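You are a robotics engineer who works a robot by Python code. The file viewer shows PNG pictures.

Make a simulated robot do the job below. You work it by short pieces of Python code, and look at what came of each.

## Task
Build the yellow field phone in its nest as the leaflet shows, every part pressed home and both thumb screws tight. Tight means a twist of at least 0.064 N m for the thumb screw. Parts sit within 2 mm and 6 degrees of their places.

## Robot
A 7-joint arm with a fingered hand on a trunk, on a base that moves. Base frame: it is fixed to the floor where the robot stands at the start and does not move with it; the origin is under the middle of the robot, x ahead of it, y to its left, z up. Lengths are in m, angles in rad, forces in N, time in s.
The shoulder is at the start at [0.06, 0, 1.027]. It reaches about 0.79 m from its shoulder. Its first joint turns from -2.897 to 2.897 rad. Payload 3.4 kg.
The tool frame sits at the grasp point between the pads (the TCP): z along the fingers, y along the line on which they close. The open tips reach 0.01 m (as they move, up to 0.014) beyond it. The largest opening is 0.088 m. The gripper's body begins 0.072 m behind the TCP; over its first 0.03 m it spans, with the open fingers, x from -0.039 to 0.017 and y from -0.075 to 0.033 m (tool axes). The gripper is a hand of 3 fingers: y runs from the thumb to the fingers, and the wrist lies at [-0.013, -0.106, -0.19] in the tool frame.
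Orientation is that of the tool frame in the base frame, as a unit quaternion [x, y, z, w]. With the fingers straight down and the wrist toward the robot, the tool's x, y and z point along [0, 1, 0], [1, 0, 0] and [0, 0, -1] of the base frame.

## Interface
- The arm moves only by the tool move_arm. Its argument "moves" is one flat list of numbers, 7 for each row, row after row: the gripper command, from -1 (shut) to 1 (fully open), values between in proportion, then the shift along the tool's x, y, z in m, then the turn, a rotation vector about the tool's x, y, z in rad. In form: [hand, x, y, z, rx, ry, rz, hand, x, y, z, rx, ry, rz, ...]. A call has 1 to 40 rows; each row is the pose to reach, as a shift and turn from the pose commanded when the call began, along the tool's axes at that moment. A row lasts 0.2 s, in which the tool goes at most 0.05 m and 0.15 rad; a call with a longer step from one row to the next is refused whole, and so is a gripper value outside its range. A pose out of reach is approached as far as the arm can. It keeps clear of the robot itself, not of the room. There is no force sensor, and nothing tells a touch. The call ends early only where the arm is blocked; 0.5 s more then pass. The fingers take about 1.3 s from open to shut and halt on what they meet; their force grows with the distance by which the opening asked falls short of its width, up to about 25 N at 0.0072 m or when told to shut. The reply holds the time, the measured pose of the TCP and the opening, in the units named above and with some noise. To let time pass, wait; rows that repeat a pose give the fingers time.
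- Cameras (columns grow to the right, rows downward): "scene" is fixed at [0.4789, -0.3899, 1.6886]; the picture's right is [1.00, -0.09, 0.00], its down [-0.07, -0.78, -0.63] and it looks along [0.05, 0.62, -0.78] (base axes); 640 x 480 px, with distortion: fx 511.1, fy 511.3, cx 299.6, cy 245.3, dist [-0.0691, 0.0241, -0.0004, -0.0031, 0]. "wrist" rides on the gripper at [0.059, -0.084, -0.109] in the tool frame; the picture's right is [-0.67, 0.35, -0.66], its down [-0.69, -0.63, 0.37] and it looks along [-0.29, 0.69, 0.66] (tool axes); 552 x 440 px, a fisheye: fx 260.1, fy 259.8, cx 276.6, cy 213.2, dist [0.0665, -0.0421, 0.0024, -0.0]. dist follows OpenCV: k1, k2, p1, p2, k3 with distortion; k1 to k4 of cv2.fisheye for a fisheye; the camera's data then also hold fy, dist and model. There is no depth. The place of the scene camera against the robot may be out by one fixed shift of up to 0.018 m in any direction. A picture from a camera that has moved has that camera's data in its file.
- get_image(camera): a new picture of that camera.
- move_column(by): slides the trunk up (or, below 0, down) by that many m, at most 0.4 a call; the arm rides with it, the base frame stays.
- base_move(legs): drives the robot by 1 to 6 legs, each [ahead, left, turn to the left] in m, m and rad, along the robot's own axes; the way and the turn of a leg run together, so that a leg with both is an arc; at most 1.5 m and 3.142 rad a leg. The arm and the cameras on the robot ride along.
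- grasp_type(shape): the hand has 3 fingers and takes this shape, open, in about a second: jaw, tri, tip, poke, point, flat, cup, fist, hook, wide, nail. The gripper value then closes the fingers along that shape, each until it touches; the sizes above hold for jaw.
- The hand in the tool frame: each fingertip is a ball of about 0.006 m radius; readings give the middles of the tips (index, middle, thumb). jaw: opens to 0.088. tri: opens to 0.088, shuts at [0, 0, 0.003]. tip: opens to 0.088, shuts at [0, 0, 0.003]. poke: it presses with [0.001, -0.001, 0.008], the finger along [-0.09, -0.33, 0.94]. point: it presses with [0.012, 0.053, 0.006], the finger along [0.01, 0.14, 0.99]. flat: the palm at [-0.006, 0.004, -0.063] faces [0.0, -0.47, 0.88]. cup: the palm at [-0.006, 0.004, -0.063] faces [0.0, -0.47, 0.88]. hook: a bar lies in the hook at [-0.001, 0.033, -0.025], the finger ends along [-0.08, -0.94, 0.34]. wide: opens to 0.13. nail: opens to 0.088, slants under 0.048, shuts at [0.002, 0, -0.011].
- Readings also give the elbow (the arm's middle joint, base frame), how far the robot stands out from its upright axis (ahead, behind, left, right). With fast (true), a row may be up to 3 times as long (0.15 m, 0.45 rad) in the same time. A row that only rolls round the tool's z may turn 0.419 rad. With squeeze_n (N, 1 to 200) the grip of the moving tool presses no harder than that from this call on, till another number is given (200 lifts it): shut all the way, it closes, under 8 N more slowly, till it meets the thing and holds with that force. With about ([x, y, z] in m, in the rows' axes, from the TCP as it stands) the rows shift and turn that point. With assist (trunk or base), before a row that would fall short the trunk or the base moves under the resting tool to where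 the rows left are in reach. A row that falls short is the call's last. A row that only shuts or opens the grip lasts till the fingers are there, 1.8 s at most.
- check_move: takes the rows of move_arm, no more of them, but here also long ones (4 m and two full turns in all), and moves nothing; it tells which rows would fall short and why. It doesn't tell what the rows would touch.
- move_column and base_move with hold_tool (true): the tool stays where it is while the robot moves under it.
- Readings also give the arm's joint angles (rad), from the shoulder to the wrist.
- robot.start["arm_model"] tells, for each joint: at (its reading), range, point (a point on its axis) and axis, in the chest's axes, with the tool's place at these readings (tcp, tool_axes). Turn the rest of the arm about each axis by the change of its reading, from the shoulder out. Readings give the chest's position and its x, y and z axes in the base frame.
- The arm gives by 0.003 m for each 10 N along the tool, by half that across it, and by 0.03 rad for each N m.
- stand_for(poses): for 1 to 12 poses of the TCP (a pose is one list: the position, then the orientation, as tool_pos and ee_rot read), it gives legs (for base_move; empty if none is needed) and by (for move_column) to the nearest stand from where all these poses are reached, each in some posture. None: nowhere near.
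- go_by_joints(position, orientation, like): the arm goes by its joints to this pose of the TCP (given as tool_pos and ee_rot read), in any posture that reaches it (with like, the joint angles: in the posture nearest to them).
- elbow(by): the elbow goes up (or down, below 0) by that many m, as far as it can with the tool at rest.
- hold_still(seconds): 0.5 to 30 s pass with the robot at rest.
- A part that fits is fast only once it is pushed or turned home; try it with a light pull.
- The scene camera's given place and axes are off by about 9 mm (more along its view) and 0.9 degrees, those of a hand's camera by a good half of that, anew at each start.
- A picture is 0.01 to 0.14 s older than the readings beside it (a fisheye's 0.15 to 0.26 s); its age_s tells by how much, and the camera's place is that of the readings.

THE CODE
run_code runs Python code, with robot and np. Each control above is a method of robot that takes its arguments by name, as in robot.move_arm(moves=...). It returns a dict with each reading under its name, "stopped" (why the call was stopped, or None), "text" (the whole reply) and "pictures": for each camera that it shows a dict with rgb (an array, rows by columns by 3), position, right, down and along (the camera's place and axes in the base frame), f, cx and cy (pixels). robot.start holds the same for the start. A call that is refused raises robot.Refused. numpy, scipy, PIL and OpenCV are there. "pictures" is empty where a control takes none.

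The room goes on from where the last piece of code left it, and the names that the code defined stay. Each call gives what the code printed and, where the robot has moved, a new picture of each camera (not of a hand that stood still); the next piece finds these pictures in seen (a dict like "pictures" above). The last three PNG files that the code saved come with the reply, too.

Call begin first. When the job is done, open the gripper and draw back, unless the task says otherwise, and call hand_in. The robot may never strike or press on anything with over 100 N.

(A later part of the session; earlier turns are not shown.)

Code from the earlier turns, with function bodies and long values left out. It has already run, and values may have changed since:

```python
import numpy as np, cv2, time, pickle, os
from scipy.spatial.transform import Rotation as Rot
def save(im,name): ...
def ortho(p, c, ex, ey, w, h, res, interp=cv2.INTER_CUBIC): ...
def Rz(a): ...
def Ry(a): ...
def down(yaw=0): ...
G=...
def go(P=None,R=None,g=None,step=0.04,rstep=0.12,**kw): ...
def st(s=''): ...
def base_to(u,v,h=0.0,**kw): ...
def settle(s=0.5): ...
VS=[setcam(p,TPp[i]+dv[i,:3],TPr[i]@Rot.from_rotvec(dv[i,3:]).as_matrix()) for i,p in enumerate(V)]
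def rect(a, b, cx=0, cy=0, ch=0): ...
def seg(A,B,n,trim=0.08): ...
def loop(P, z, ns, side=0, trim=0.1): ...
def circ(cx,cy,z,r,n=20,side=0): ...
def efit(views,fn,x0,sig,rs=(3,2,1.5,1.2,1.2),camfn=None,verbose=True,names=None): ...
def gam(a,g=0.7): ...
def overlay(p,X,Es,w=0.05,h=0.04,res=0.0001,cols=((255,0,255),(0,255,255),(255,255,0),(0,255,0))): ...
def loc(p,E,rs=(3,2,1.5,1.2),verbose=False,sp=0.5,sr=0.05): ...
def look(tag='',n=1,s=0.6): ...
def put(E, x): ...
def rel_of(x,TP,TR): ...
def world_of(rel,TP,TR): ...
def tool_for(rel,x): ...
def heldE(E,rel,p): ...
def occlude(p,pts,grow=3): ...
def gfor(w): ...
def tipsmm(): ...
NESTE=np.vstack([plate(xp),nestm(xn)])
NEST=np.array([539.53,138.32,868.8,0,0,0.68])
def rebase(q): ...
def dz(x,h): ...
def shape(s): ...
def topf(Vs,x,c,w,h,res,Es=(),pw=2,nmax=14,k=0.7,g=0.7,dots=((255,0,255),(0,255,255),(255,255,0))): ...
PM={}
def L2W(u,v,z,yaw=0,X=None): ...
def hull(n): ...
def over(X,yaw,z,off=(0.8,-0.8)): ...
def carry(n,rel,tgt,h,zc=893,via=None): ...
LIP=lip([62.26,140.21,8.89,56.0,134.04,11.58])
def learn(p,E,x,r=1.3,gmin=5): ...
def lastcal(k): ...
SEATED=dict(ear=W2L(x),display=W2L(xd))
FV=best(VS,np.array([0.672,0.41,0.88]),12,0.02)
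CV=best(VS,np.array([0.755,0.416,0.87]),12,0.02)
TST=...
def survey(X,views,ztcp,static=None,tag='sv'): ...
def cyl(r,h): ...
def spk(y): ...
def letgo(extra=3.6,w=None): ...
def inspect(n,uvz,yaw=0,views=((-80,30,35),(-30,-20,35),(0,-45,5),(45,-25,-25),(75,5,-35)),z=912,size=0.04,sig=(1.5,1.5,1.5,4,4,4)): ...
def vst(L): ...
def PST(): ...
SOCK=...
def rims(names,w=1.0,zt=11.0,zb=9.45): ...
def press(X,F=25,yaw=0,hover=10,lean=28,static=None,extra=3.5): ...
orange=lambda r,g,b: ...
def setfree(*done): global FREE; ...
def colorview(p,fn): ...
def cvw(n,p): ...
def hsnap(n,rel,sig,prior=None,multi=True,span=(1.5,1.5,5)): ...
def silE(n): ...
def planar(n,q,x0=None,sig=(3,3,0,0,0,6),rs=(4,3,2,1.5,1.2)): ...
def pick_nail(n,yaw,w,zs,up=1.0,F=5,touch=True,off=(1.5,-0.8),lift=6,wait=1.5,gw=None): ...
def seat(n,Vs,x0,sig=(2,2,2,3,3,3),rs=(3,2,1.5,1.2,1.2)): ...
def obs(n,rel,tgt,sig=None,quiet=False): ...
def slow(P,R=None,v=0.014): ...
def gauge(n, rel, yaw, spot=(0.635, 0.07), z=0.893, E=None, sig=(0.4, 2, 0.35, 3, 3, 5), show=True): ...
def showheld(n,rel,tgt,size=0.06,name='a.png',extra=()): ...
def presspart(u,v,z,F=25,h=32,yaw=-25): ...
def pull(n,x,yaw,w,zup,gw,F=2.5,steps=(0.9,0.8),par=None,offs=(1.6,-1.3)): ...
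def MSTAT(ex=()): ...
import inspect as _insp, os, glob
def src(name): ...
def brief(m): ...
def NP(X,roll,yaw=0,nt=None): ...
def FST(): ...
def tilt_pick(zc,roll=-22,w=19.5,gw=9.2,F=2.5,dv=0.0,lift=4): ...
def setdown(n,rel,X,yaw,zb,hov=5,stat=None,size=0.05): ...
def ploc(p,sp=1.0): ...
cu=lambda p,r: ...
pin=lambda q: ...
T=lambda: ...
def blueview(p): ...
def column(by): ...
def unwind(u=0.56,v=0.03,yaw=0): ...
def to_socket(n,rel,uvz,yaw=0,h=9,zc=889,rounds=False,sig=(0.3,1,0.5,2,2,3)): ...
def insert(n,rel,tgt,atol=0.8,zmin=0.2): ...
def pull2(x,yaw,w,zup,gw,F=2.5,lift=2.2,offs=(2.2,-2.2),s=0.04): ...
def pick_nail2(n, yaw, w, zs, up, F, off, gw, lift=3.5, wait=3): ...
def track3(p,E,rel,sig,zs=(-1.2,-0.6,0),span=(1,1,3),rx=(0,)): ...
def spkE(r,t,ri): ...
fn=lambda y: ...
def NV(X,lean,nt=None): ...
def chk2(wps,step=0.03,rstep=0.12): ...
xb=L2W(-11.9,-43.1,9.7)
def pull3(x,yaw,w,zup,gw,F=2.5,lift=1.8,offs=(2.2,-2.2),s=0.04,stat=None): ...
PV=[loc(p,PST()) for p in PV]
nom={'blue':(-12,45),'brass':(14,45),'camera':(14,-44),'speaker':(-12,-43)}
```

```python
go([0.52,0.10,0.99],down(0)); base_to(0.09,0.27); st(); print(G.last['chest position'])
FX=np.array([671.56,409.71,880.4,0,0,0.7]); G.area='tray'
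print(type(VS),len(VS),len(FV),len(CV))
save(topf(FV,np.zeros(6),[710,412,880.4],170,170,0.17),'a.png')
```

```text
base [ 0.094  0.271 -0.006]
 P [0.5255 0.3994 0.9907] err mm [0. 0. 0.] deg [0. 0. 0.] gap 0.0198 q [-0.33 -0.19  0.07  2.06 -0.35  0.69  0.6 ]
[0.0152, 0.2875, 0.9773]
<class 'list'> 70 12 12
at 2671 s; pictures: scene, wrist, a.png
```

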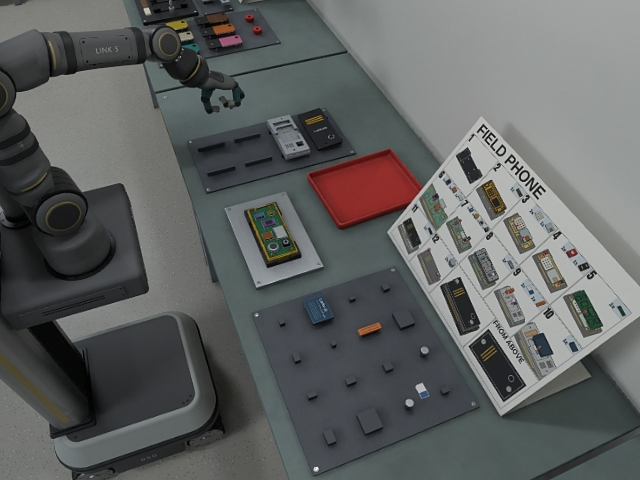

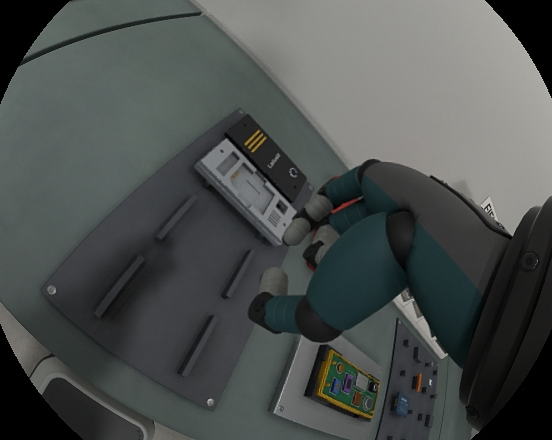

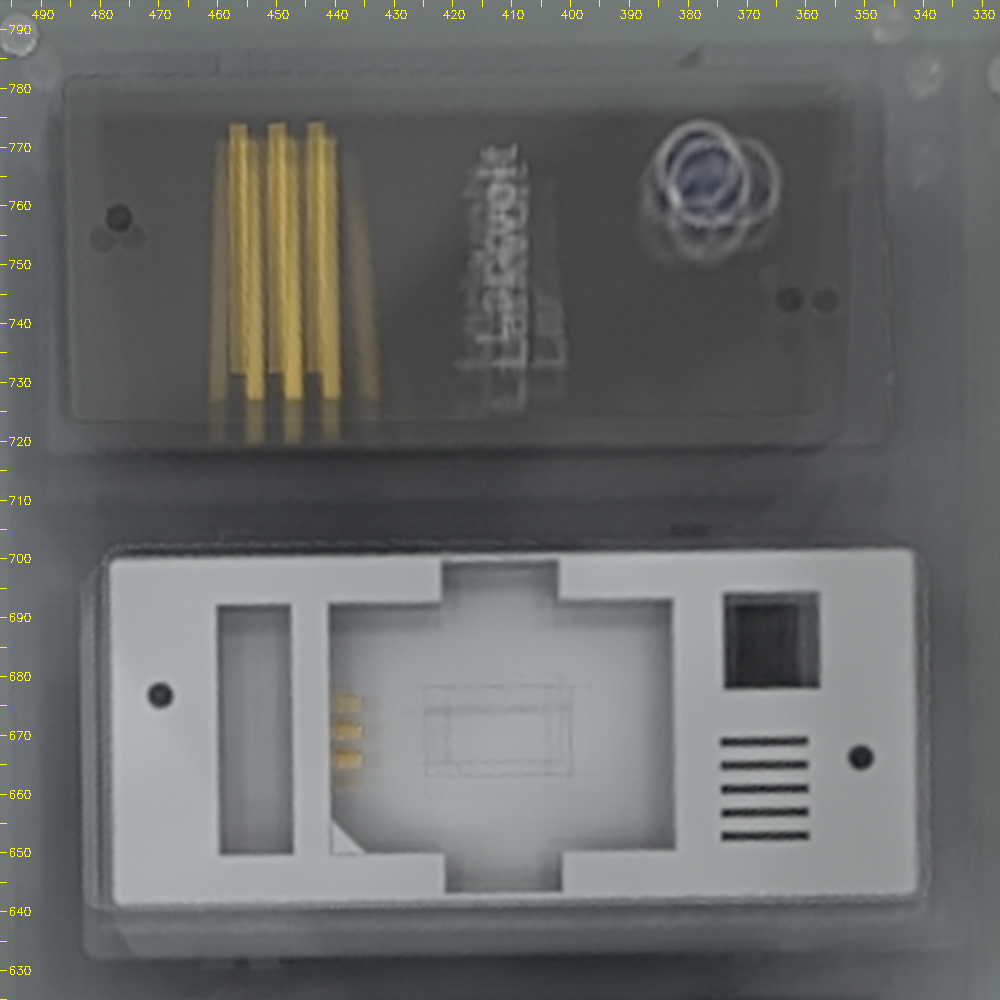

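```python
F2=survey(FX[:2],((-85,40,40),(-85,-40,0),(-80,10,-45),(-40,-60,40),(-30,0,30),(0,-75,0),(0,-30,-40),(0,-20,45),(0,0,0),(35,-70,-40),(50,0,-70),(75,20,-60),(70,-20,20)),925,TST,'fr')
FT=loop(rect(58.7,136.4),0,[20,10,20,10])
x=efit(F2,lambda x:put(FT,x),FX,[1,1,1,1,1,1],names='u v z rx ry yaw')
FX2=x.copy(); FX2[3:5]=0
save(np.vstack([topf(F2,FX2*[1,1,0,0,0,1],[0,0,z_],150,72,0.14) for z_ in (x[2],x[2]-6)]),'a.png'); st()
```

```text
skip view 0 0 0
skip view 50 0 -70
skip view 75 20 -60
skip view 70 -20 20
u=671.55 v=409.75 z=880.42 rx=-0.04 ry=0.03 yaw=0.70 | n 435 med 0.14 inl 0.86 maxsd 0.09
 P [0.7052 0.3712 0.9251] err mm [0.8 1.9 0.1] deg [-0.07 -0.09  0.15] gap 0.0198 q [ 0.47  0.7   0.82  1.33 -0.27  0.71 -0.4 ]
at 2690 s; pictures: scene, wrist, a.png
```

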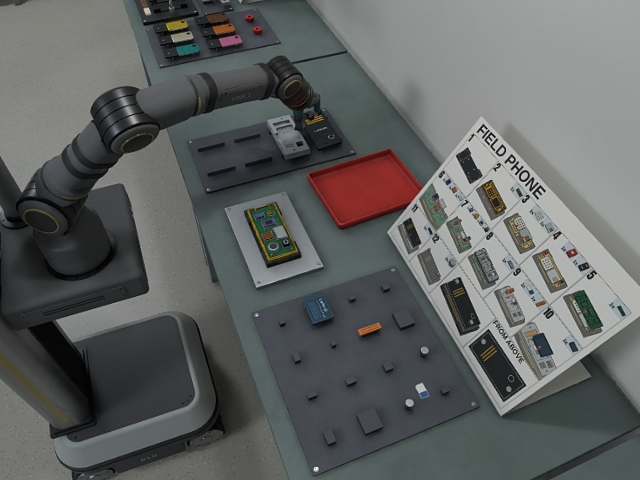

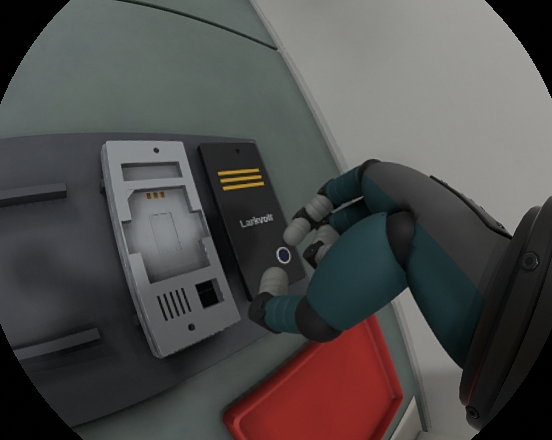

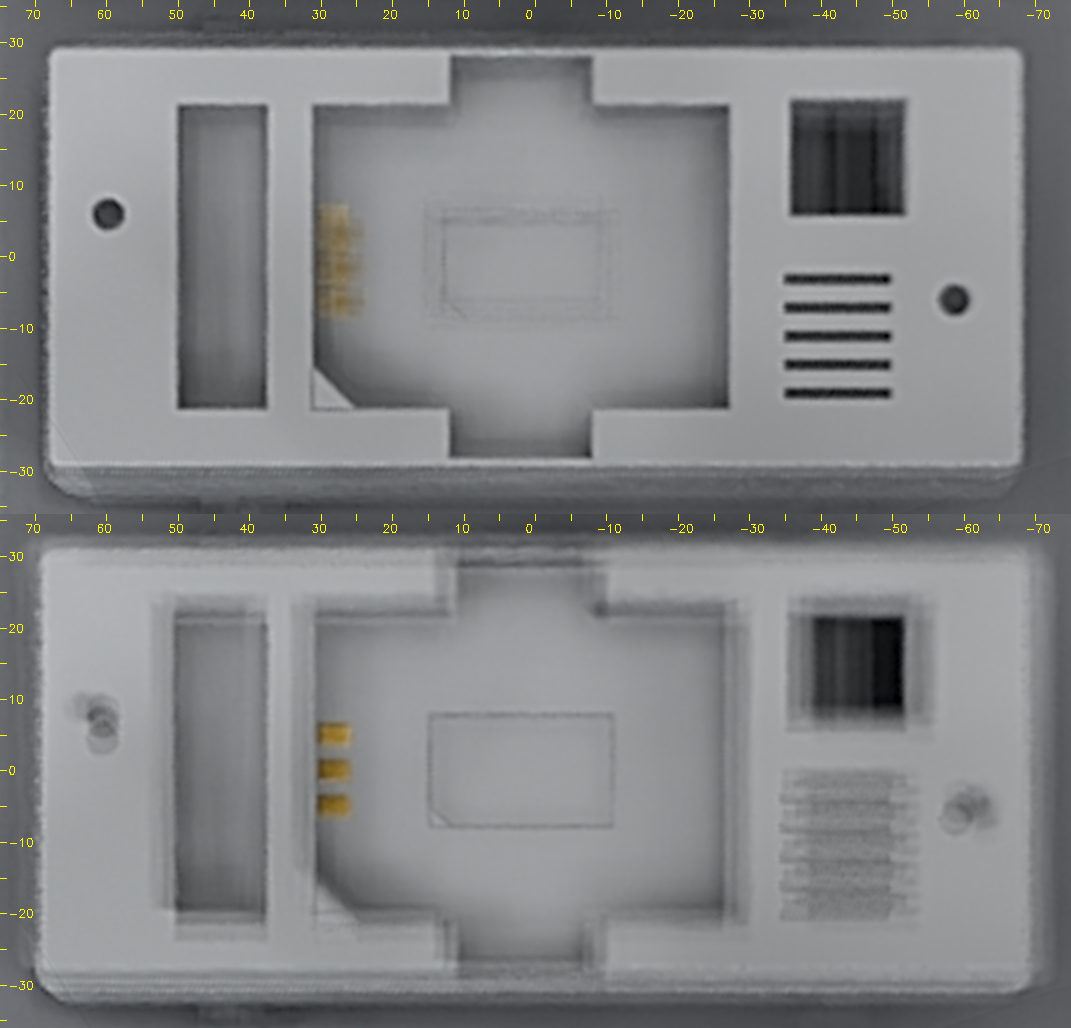

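```python
def sideview(p,x,axis,off,zc,L=150,H=26,res=0.14):
    R=Rz(x[5]); nrm=R@(np.array([1.,0,0]) if axis==0 else np.array([0,1.,0]))*np.sign(off)
    X=(np.r_[x[:2],zc]+nrm*abs(off))/1000; ex=np.cross([0,0,1.],nrm); ey=np.array([0,0,-1.])
    a=np.ascontiguousarray(gam(ortho(p,X,ex,ey,L/1000,H/1000,res/1000))); ny=a.shape[0]
    for z in range(int(np.ceil((zc-H/2)/2))*2,int(zc+H/2)+1,2):
        yy=int(round((zc-z)/res+(ny-1)/2)); cv2.line(a,(0,yy),(8,yy),(255,255,0)); cv2.line(a,(a.shape[1]//2,yy),(a.shape[1]//2+6,yy),(255,255,0))
        if z%4==0: cv2.putText(a,str(z),(10,yy+4),0,0.38,(255,255,0))
    return a,np.degrees(np.arcsin((p['position']-X)@nrm/np.linalg.norm(p['position']-X)))
L=[sideview(p,FX2,0,-31,872) for p in F2]; o=np.argsort([-l[1] for l in L])[:3]; print([round(L[i][1]) for i in o])
L2=[sideview(p,FX2,1,70,872) for p in F2]; o2=np.argsort([-l[1] for l in L2])[:2]; print([round(L2[i][1]) for i in o2])
save(np.vstack([L[i][0] for i in o]+[L2[i][0] for i in o2]),'a.png')
```

```text
[14, 12, 9]
[-9, -10]
at 2690 s; pictures: a.png
```

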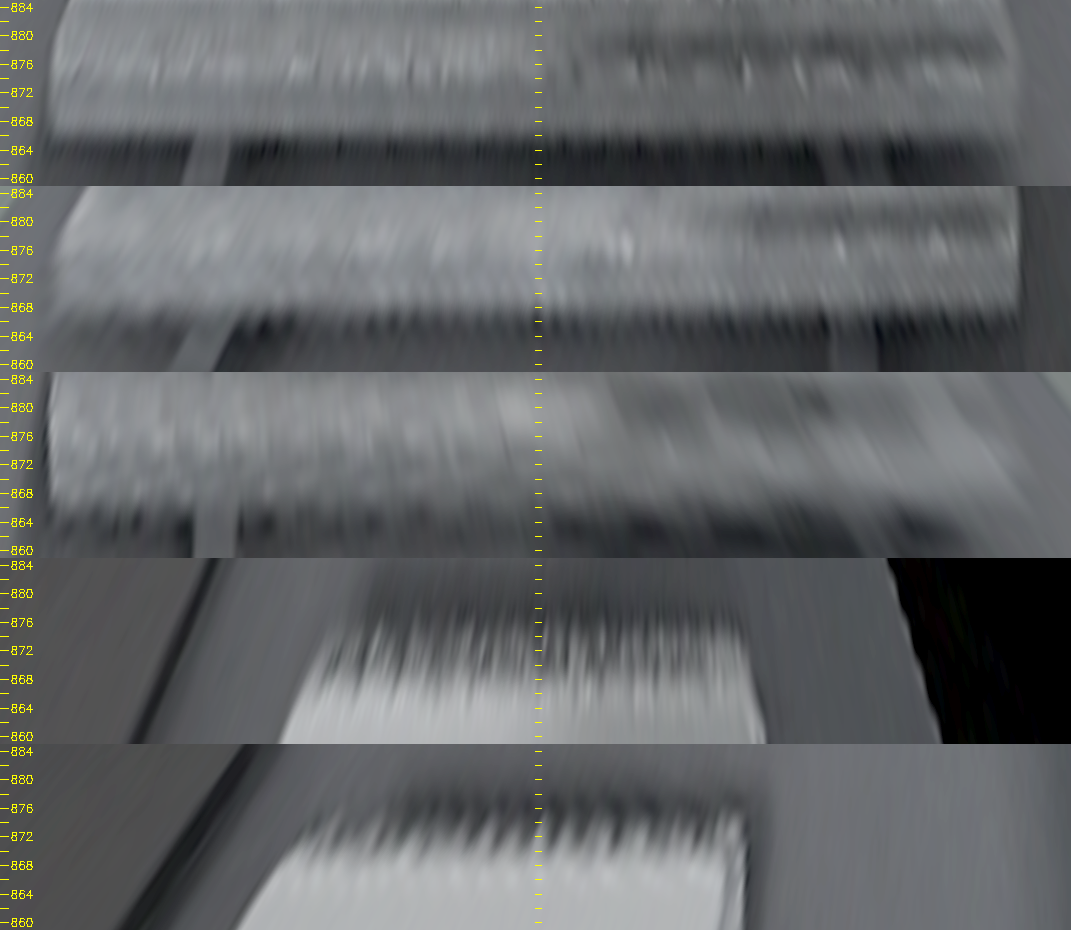

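```python
def lowview(X,yaw,lean=28,stat=None,n=3):
    R=Rz(yaw)@Ry(-lean)@down(0); P=np.array(X)/1000
    r_=chk2([(P+[0,0,0.03],R,G.grip),(P,R,G.grip)],0.1,0.3)
    if 'every' not in r_[1]: print('skip',r_); return None
    go([G.Pc[0],G.Pc[1],max(G.Pc[2],P[2]+0.03)]); go(P+[0,0,0.03],R); go(P,R,step=0.02); p=look(n=n); go(P+[0,0,0.03],R,step=0.02)
    return loc(p,TST if stat is None else stat)
a1=lowview((655,375,897),10); a2=lowview((640,470,897),-70)
LV=[a for a in (a1,a2) if a is not None]
ims=[sideview(a1,FX2,0,-31,872,res=0.13)]+([sideview(a2,FX2,1,70,872,res=0.13)] if a2 is not None else [])
print([round(i[1]) for i in ims]); save(np.vstack([i[0] for i in ims]),'a.png')
save(np.hstack([overlay(a,np.array([645,470,872])/1000,[],0.05,0.04,0.0001) for a in LV]),'b.png')
```

```text
[55, 57]
at 2701 s; pictures: scene, wrist, a.png, b.png
```

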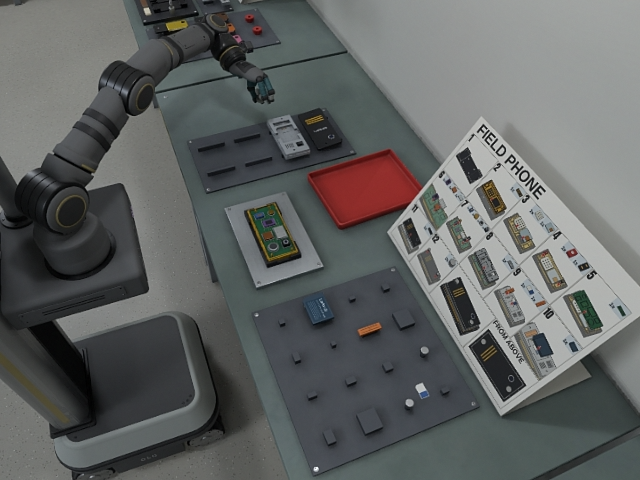

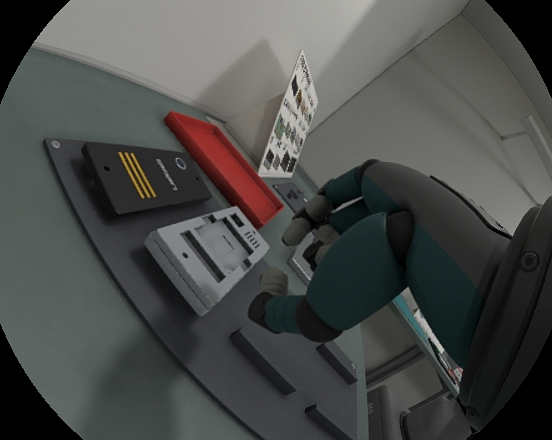

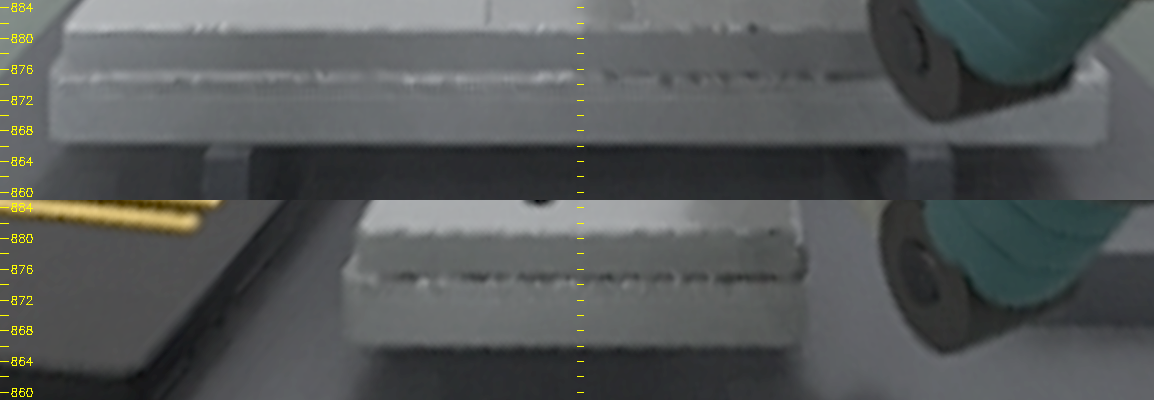

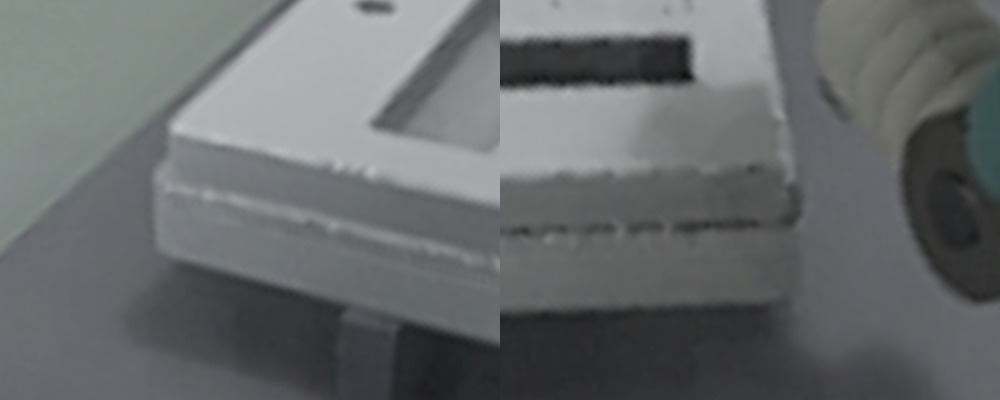

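```python
ALLF=list(F2)+LV
def bodyE(a,b,zb,zs): return vst([loop(rect(a,b),zb,[24,10,24,10],side=1,trim=0.06)])
yb=efit(ALLF,lambda y:put(bodyE(*y[:4]),FX2*[1,1,0,0,0,1]),[60.4,138,866.2,874.4],[1.5,1.5,1,0],rs=(3,2,1.5,1.2),names='a b zb zs')
def topE(y):
    d=y
    bay=np.array([(21.3,-27.3),(21.3,-8),(28,-8),(28,12),(21.3,12),(21.3,31.3),(-15.3,31.3),(-21.3,25.3),(-21.3,12),(-28,12),(-28,-8),(-21.3,-8),(-21.3,-27.3)])
    bay=np.c_[bay[:,0]+np.sign(bay[:,0])*d[0],bay[:,1]+d[1]]
    E=[loop(rect(58.7,136.4),0,[20,10,20,10],side=-1),loop(bay,0,[4,0,0,0,4,7,0,3,0,0,0,4,8]),loop(rect(42.6+2*d[0],12.6+d[2],0,44+d[3]),0,[2,8,2,8]),loop(rect(16.2,16.2,14+d[4],-44+d[5]),0,[3]),
       circ(6+d[6],60+d[7],0,2.1+d[10],8),circ(-6+d[8],-59+d[9],0,2.1+d[10],8)]
    for k in range(5):
        for s in (-0.6,0.6): E.append(seg(np.array([-3-4*k+s+d[11],-49.5,0]),np.array([-3-4*k+s+d[11],-35,0]),2,0.2))
    return vst(E)
yt=efit(F2,lambda y:put(topE(y),FX2),np.zeros(12),[0.5]*12,rs=(2,1.5,1.2),names='bayu bayv slw slv cu cv h1u h1v h2u h2v r gu')
ysim=efit(F2,lambda y:put(loop(rect(y[0],y[1],y[2],y[3]),y[4],[8,5,8,5]),FX2),[15.8,26,0,2,-6],[0.5,0.5,0.5,0.5,1],rs=(2,1.5,1.2),names='a b u v z')
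print(LIP.shape,np.abs(LIP[:,:2]).max(0),np.unique(LIP[:,2].round(1)),np.unique(np.abs(LIP[:,0]).round(1))[-4:])
```

```text
a=61.51 b=140.20 zb=866.06 zs=874.40 | n 147 med 0.22 inl 0.78 maxsd 0.29
bayu=0.01 bayv=0.03 slw=0.05 slv=-0.16 cu=0.01 cv=0.12 h1u=-0.07 h1v=-0.20 h2u=-0.01 h2v=0.16 r=-0.09 gu=-0.09 | n 1110 med 0.17 inl 0.85 maxsd 0.05
a=16.44 b=26.35 u=-0.09 v=2.02 z=-5.46 | n 197 med 0.15 inl 0.77 maxsd 0.10
(176, 9) [31.13  70.105] [ 8.9 11.6] [23.5 26.1 28.  31.1]
at 2701 s; pictures: none, as the robot has not moved
```

```python
cands=[]
for k,p in enumerate(G.shots):
    if p.get('model')!='fisheye': continue
    d=p['position']-np.array([0.509,0.138,0.877]); L_=np.linalg.norm(d)
    if L_<0.2 and k>len(G.shots)-420: cands.append((-d[0]/L_,k))
cands.sort(reverse=True); print(cands[:4],len(G.shots))
ims=[]
for s,k in cands[:3]:
    p=loc(lastcal(k),NESTE); ims.append(sideview(p,G.XS,0,-30.5,876,res=0.13)[0])
save(np.vstack(ims),'a.png')
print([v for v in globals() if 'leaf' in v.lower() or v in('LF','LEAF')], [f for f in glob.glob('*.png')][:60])
```

```text
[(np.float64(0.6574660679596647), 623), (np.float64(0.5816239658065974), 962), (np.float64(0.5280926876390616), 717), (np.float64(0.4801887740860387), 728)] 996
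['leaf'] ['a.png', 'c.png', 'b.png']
at 2701 s; pictures: a.png
```

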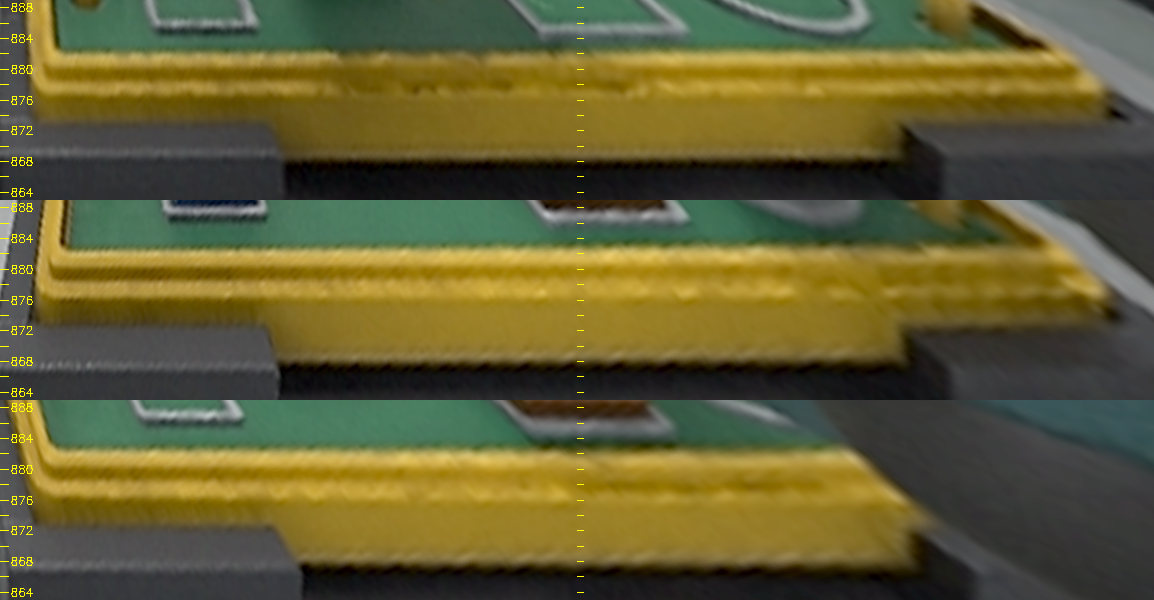

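```python
HF=14.35; T_=topE(yt); T_[:,2]+=HF
SIMR=loop(rect(16.2,26.2,0,2),HF-5.8,[6,4,6,4])
FE=vst([T_,loop(rect(61.7,140),0,[16,8,16,8],side=1,trim=0.06)])
n='frame'; PM[n]=m={'E':FE,'x':np.r_[FX2[:2],FX2[2]-HF,0,0,FX2[5]],'d':[62,140,HF],'h':HF,'sz':0.09}
def tloc(p,sp=0.8,rs=(4,3,2,1.5,1.2)): return loc(p,vst([TST,put(m['E'],m['x'])]),rs=rs,sp=sp)
go([0.64,0.43,0.94],down(0.7)); shape('jaw'); go(g=gfor(0.070)); settle(0.5); print(G.gap,tipsmm())
JT=np.array([-1.0,0,2.5]); C=m['x'][:3]+[0,0,4.6]
go(*NP(C+[0,0,45],0,0.7,JT)); go(*NP(C+[0,0,22],0,0.7,JT),step=0.01)
p=look(n=2); q=tloc(p); print(G.fit['n'],G.fit['inl'],(q['TP']-G.Pc)*1000); rebase(q)
save(overlay(q,C/1000,[put(m['E'],m['x'])],0.16,0.13,0.16/700),'a.png'); st()
```

```text
0.0729 [[5.8, 41.0, 3.5], [-9.2, 42.3, 3.0], [-0.3, -41.8, 2.9]]
205 0.8341463414634146 [0.225  1.788  0.7321]
 P [0.6708 0.4133 0.8958] err mm [-1.   0.8 -0.1] deg [-0.07 -0.03 -0.04] gap 0.0729 q [ 0.1   0.48  0.5   1.62  2.39 -0.57 -2.34]
at 2710 s; pictures: scene, wrist, a.png
```

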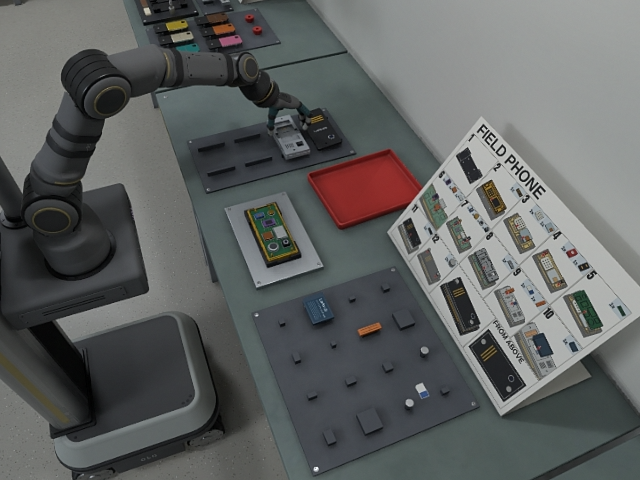

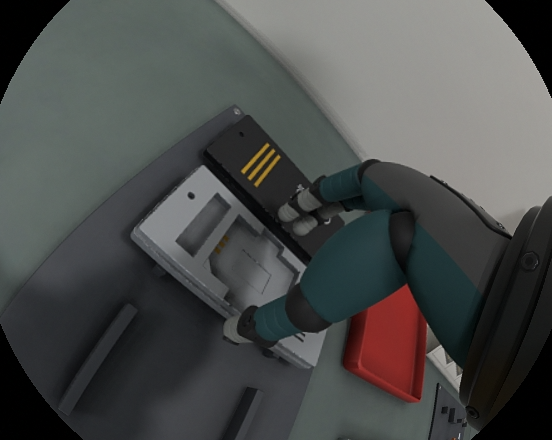

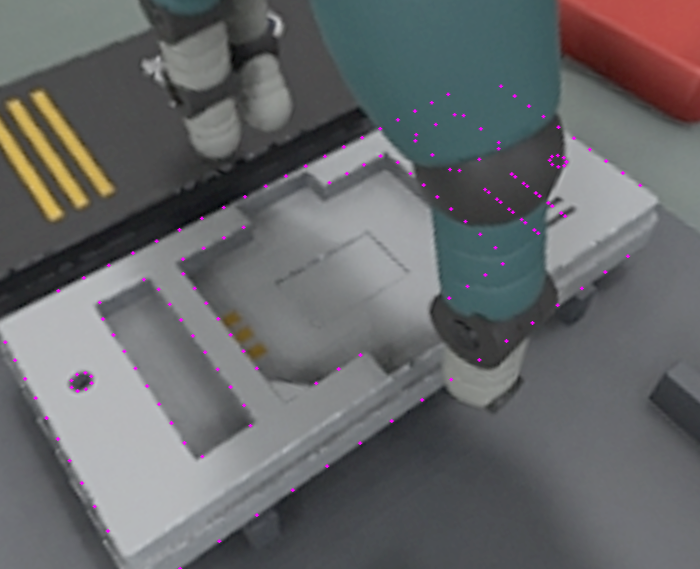

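```python
unwind(0.58,0.32); go(*NP(C+[0,0,45],0,0.7,JT)); go(*NP(C+[0,0,22],0,0.7,JT),step=0.01)
p=look(); q=tloc(p); rebase(q); st()
go(*NP(C+[0,0,8],0,0.7,JT),step=0.004); p=look(); q=tloc(p); rebase(q)
P,R=NP(C,0,0.7,JT); go(P,R,step=0.002)
for k in range(3):
    p=look(); q=tloc(p); e=(q['TP']-P)*1000; print(e.round(2),G.fit['n'],round(G.fit['inl'],2),((G.P-G.Pc)*1000).round(1))
    if abs(e[2])<0.5 and np.abs(e[:2]).max()<0.9: break
    if k<2: go(G.Pc-0.6*e/1000,step=0.001)
rel0=rel_of(m['x'],q['TP'],q['TR']); print(rel0.round(2),tipsmm()); m['L_']=learn(q,m['E'],m['x'])
save(overlay(q,C/1000,[put(m['L_'],m['x'])],0.16,0.13,0.16/700),'a.png')
```

```text
joints P [0.5801 0.3208 1.1006] err mm [0.1 0.8 0.6] deg [-0.18 -0.14 -0.01] gap 0.0728 q [-0.   -0.08  0.1   1.86 -0.09  0.72  0.15]
 P [0.577  0.3192 0.9584] err mm [-3.  -0.8 -1.6] deg [-0.07  0.09 -0.01] gap 0.0728 q [-0.05 -0.04  0.06  2.03 -0.13  0.52  0.2 ]
 P [0.669  0.4109 0.8938] err mm [-0.4  0.   0.7] deg [-0.04  0.09 -0.02] gap 0.0728 q [-0.25  0.43  0.06  1.64 -0.42  0.48  0.6 ]
[-0.03 -0.05  0.56] 186 0.86 [ 0.5  1.2 -0.5]
[ 0.04 -0.02  0.7 ] 184 0.91 [ 0.5  1.1 -0.1]
[ 0.04 -0.01  0.69] 185 0.86 [0.5 1.1 0.3]
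[-0.04 -1.02 -7.79 -0.21 -0.07 -0.25] [[5.8, 41.0, 3.5], [-9.9, 40.2, 2.5], [-0.3, -41.8, 2.9]]
at 2731 s; pictures: scene, wrist, a.png
```

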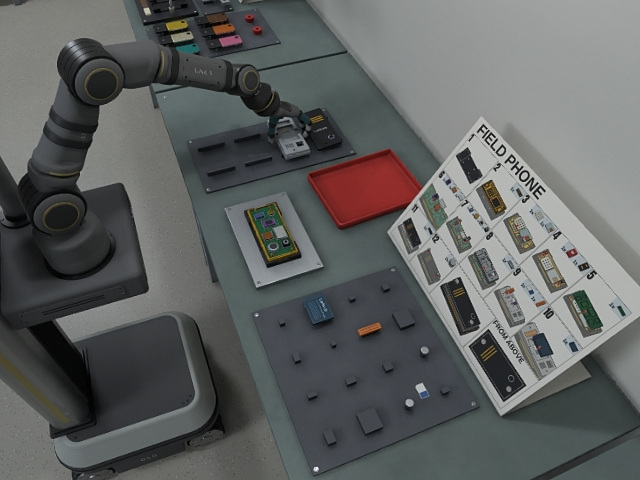

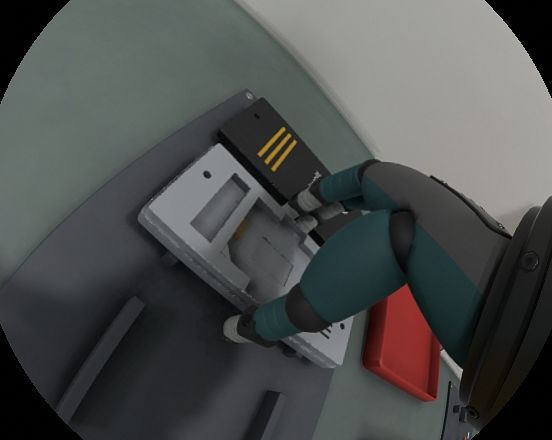

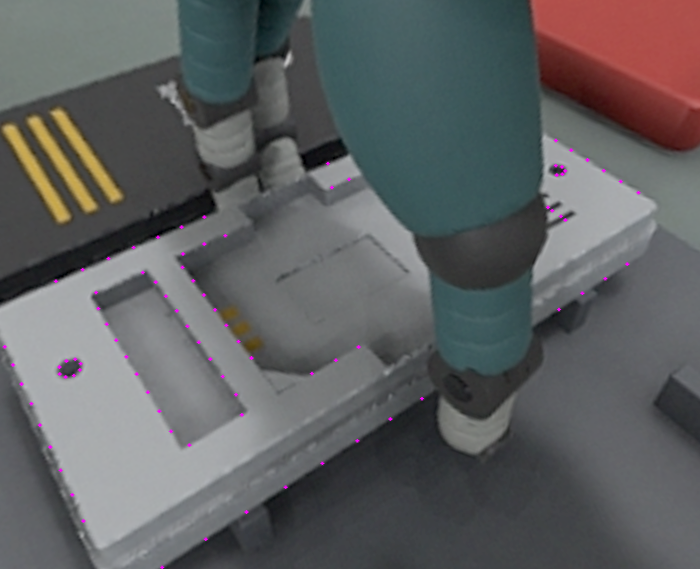

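```python
def fsnap(rel,sig=(1.5,1.5,1,1.5,1.5,1.5),s=0.5):
    p=look(s=s); r=efit([p],lambda y:heldE(m['L_'],y,p),rel,sig,rs=(4,3,2,1.5,1.2),verbose=False); print(G.last['time_s'],G.gap,'rel',r.round(2),'n%d i%.2f'%(G.fit['n'],G.fit['inl'])); G.p_=p; return r
go(g=-1,squeeze_n=8); rel=fsnap(rel0); print(tipsmm())
go(G.Pc+[0,0,0.006],step=0.003); rel=fsnap(rel); rel=fsnap(rel,s=2.5); print(tipsmm())
p=G.p_; save(overlay(p,C/1000,[heldE(m['L_'],rel,p)],0.16,0.13,0.16/700),'a.png')
```

```text
2733.0 0.0591 rel [-1.4  -1.28 -8.42  0.08  3.72 -0.4 ] n65 i0.55
[[4.9, 31.4, 3.8], [-10.0, 33.1, 3.6], [0.4, -38.5, 3.1]]
2734.6 0.0585 rel [-2.72 -1.38 -7.75 -1.51 -0.84 -0.25] n86 i0.99
2737.1 0.0606 rel [-2.75 -1.28 -8.05 -1.63 -1.36 -0.41] n86 i1.00
[[4.9, 31.4, 3.8], [-10.5, 32.7, 3.2], [-0.4, -38.1, 3.4]]
at 2737 s; pictures: scene, wrist, a.png
```

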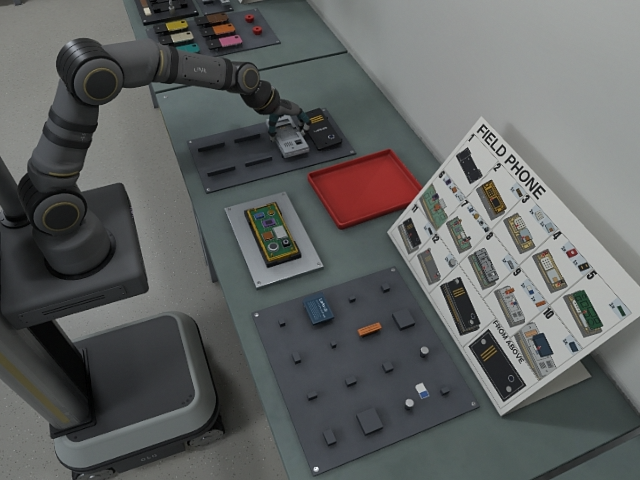

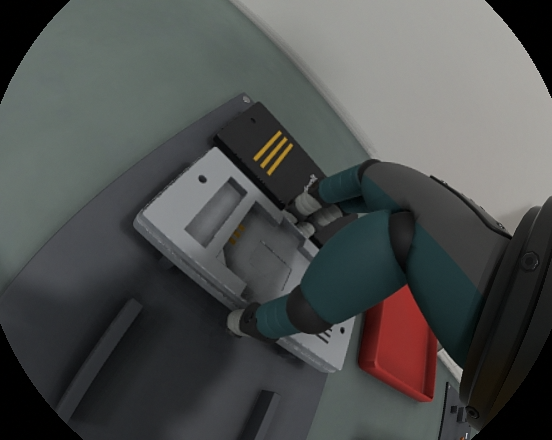

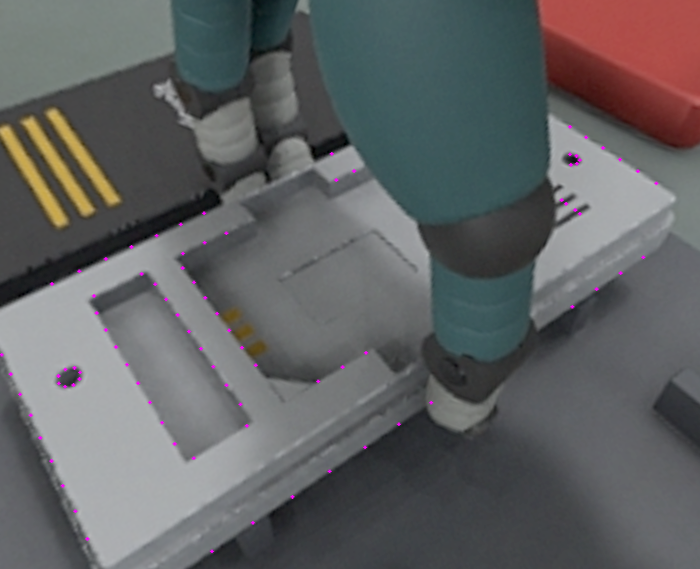

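```python
G.area='phone'; m['gone']=True
def bobs(rel,tgt,stat=None,quiet=False):
    p=look('hold'); rel=efit([p],lambda y:heldE(m['L_'],y,p),rel,(1,1,0.6,1,1,1),rs=(3,2,1.5,1.2),verbose=False); f1=G.fit
    o=occlude(p,heldE(hull(n),rel,p)[:,:3]); q=loc(o,PST() if stat is None else stat); f2=G.fit; G.o_=q; q=dict(q); q['mask']=p['mask']
    w=world_of(rel,q['TP'],q['TR']); d=w-tgt; d[5]=(d[5]+180)%360-180; G.q_=q; G.d=d
    if not quiet: print('part i%.2f loc n%d i%.2f'%(f1['inl'],f2['n'],f2['inl']),'| off',d.round(2),'lag %.1f'%((q['TP']-G.Pc)[2]*1000),G.gap,'rel',rel.round(1))
    return rel
def bmove(rel,tgt,h,gain=1.0,step=0.003,again=True):
    q=G.q_; P,R=tool_for(rel,dz(tgt,h)); d=P-q['TP']; d[:2]*=gain; rv=Rot.from_matrix(R@q['TR'].T).as_rotvec()
    go(G.Pc+d,Rot.from_rotvec(rv*max(gain,0.8)).as_matrix()@G.Rc,step=step,rstep=0.01); return bobs(rel,tgt)
tgt=L2W(0,0,8.9); carry(n,rel,tgt,19,zc=897); rel=bobs(rel,tgt); st()
q=G.q_; save(overlay(q,tgt[:3]/1000+[0,0,0.008],[heldE(m['L_'],rel,q),PST()],0.19,0.15,0.19/900),'a.png')
```

```text
part i0.70 loc n60 i1.00 | off [-0.25 -0.63 19.21  1.89  0.63 -0.74] lag -0.9 0.0579 rel [-2.9 -1.2 -7.2  0.4 -0.6 -1.1]
 P [0.5422 0.139  0.9048] err mm [-0.7  0.1 -0.2] deg [-0.13 -0.1   0.03] gap 0.0579 q [ 0.61  0.06  0.13  2.1   0.63  0.52 -0.98]
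at 2744 s; pictures: scene, wrist, a.png
```

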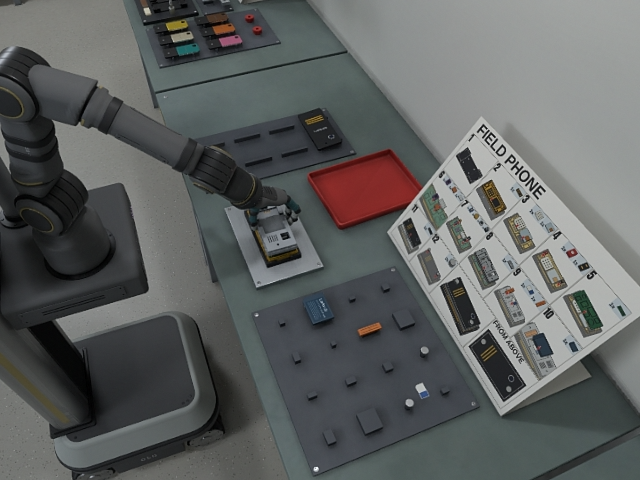

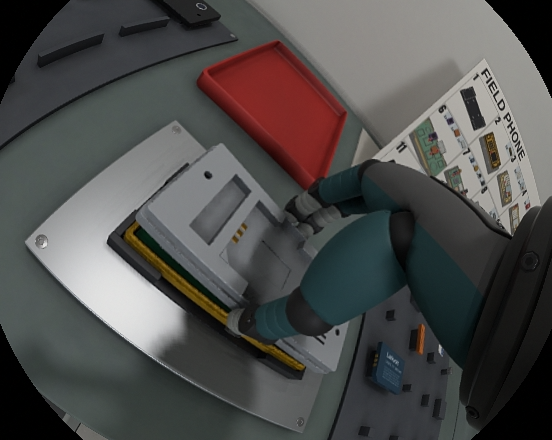

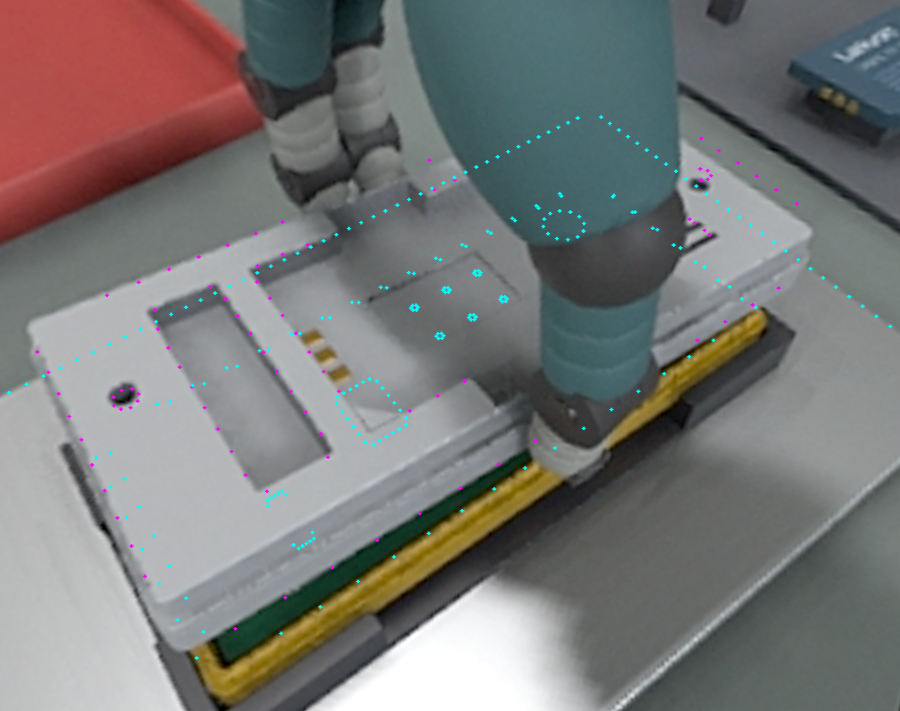

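```python
def btrack(p,rel,E=None,rxs=(-3,0,3),yws=(-1.5,0,1.5),sig=(1,1,0.8,1.5,1.5,1.5)):
    E=m['L_'] if E is None else E; b=None
    for a in rxs:
        for c in yws:
            r=efit([p],lambda y:heldE(E,y,p),rel+[0,0,0,a,0,c],sig,rs=(3,2,1.5,1.2),verbose=False); s=G.fit['n']*G.fit['inl']
            if b is None or s>b[0]: b=(s,r,G.fit)
    G.fit=b[2]; return b[1]
p=look(n=2); r=btrack(p,np.array([-2.75,-1.3,-8.05,0,-1.3,-0.4]),rxs=(-2,0,2,4,6)); print(r.round(2),G.fit['n'],G.fit['inl'])
r_e=btrack(p,r,E=m['E'],rxs=(0,),yws=(0,)); print(r_e.round(2),G.fit['n'],G.fit['inl'],tipsmm())
save(overlay(p,tgt[:3]/1000+[0,0,0.018],[heldE(m['E'],r_e,p)],0.19,0.15,0.19/900),'a.png')
```

```text
[-2.93 -0.73 -8.03  2.29 -0.17 -1.17] 86 0.9651162790697675
[-3.   -0.71 -8.    2.21 -0.2  -1.33] 94 0.8936170212765957 [[4.9, 31.4, 3.8], [-10.1, 32.2, 4.2], [0.7, -38.4, 2.5]]
at 2745 s; pictures: scene, wrist, a.png
```

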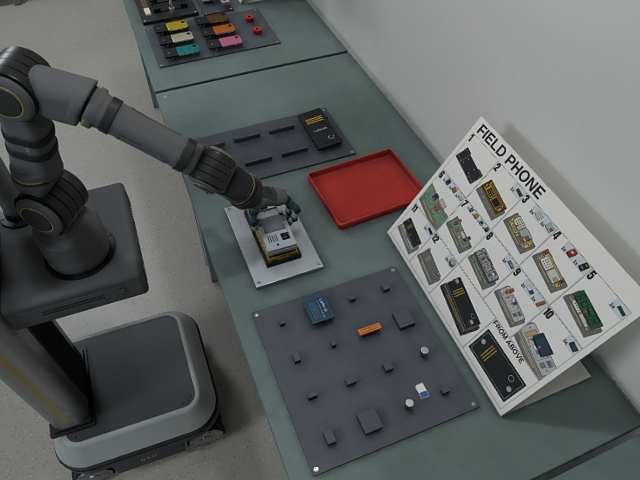

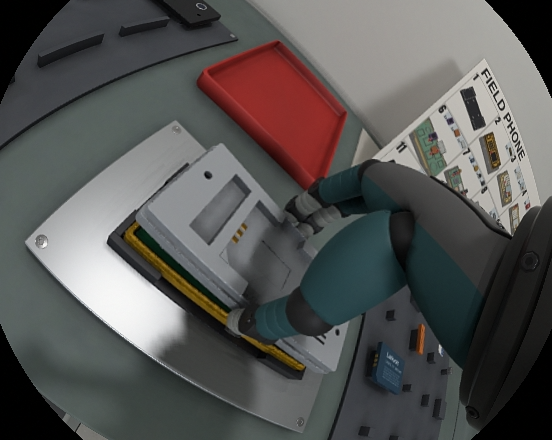

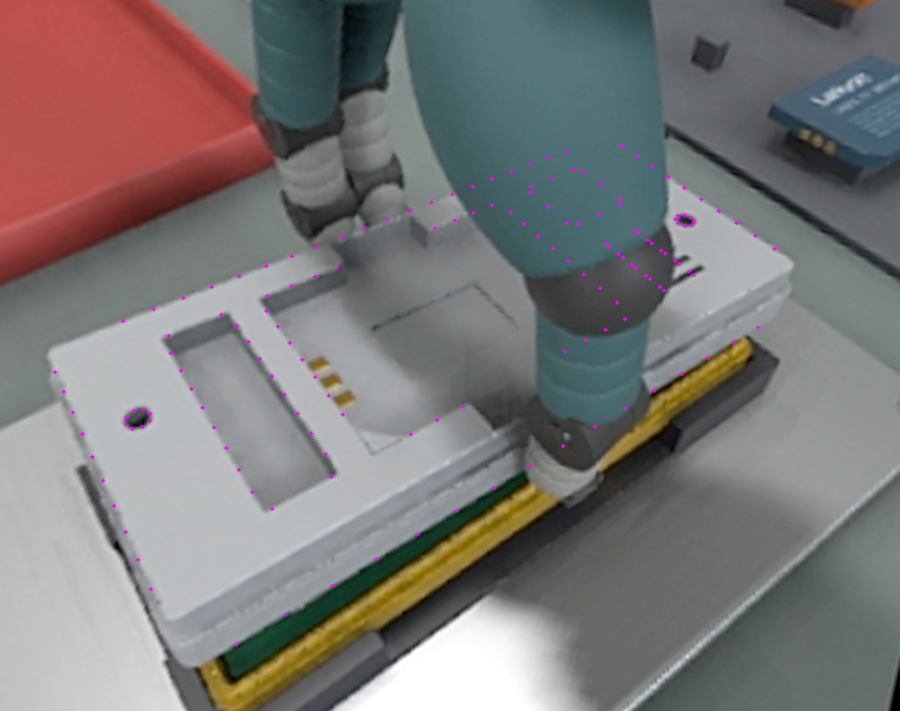

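```python
SHELL=vst([LIP,loop(rect(62,140),0.2,[0,0,24,0],side=1,trim=0.25)])
def BST(): return vst([NESTE,put(SHELL,G.XS)])
def bobs(rel,tgt,stat=None,quiet=False):
    p=look('hold'); rel=btrack(p,rel,rxs=(-1.2,0,1.2),yws=(0,)); f1=G.fit
    o=occlude(p,heldE(hull(n),rel,p)[:,:3]); q=loc(o,BST() if stat is None else stat); f2=G.fit; G.o_=q; q=dict(q); q['mask']=p['mask']
    w=world_of(rel,q['TP'],q['TR']); d=w-tgt; d[5]=(d[5]+180)%360-180; G.q_=q; G.d=d
    if not quiet: print('part i%.2f loc n%d i%.2f'%(f1['inl'],f2['n'],f2['inl']),'| off',d.round(2),'lag %.1f'%((q['TP']-G.Pc)[2]*1000),G.gap,'rel',rel.round(1))
    return rel
rel=bobs(r,tgt); rebase(G.q_)
rel=bmove(rel,tgt,12); 
xs=efit([loc(G.o_,NESTE)],lambda x:put(SHELL,x),G.XS,[0.6,0.6,0,0,0,0.4],verbose=False); print('shell now',(xs-NEST).round(2),'was',(G.XS-NEST).round(2),G.fit['n'],G.fit['inl'])
rel=bmove(rel,tgt,5.5,0.8)
q=G.q_; save(np.hstack([overlay(q,L2W(*c)[:3]/1000,[heldE(m['E'],rel,q),BST()],0.05,0.05,0.05/500) for c in ((-28,62,10),(-28,-58,10))]),'a.png')
```

```text
part i0.95 loc n163 i0.80 | off [-0.49 -0.55 18.6   2.44  1.11  0.32] lag -0.9 0.0579 rel [-2.9 -1.1 -7.9  1.  -0.2 -0.1]
part i0.93 loc n170 i0.86 | off [ 0.4   0.47 12.11 -0.   -0.41 -0.23] lag 0.5 0.0605 rel [-2.8 -0.8 -8.3  0.8 -0.7 -0.5]
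shell now [ 0.33 -0.59  0.    0.    0.   -0.15] was [ 0.52 -0.58  0.    0.    0.   -0.05] 39 0.9487179487179487
part i0.89 loc n145 i0.86 | off [ 0.19  0.74  5.28 -0.   -0.44 -0.27] lag 0.3 0.0605 rel [-2.8 -0.8 -8.3  0.8 -0.7 -0.6]
at 2749 s; pictures: scene, wrist, a.png
```

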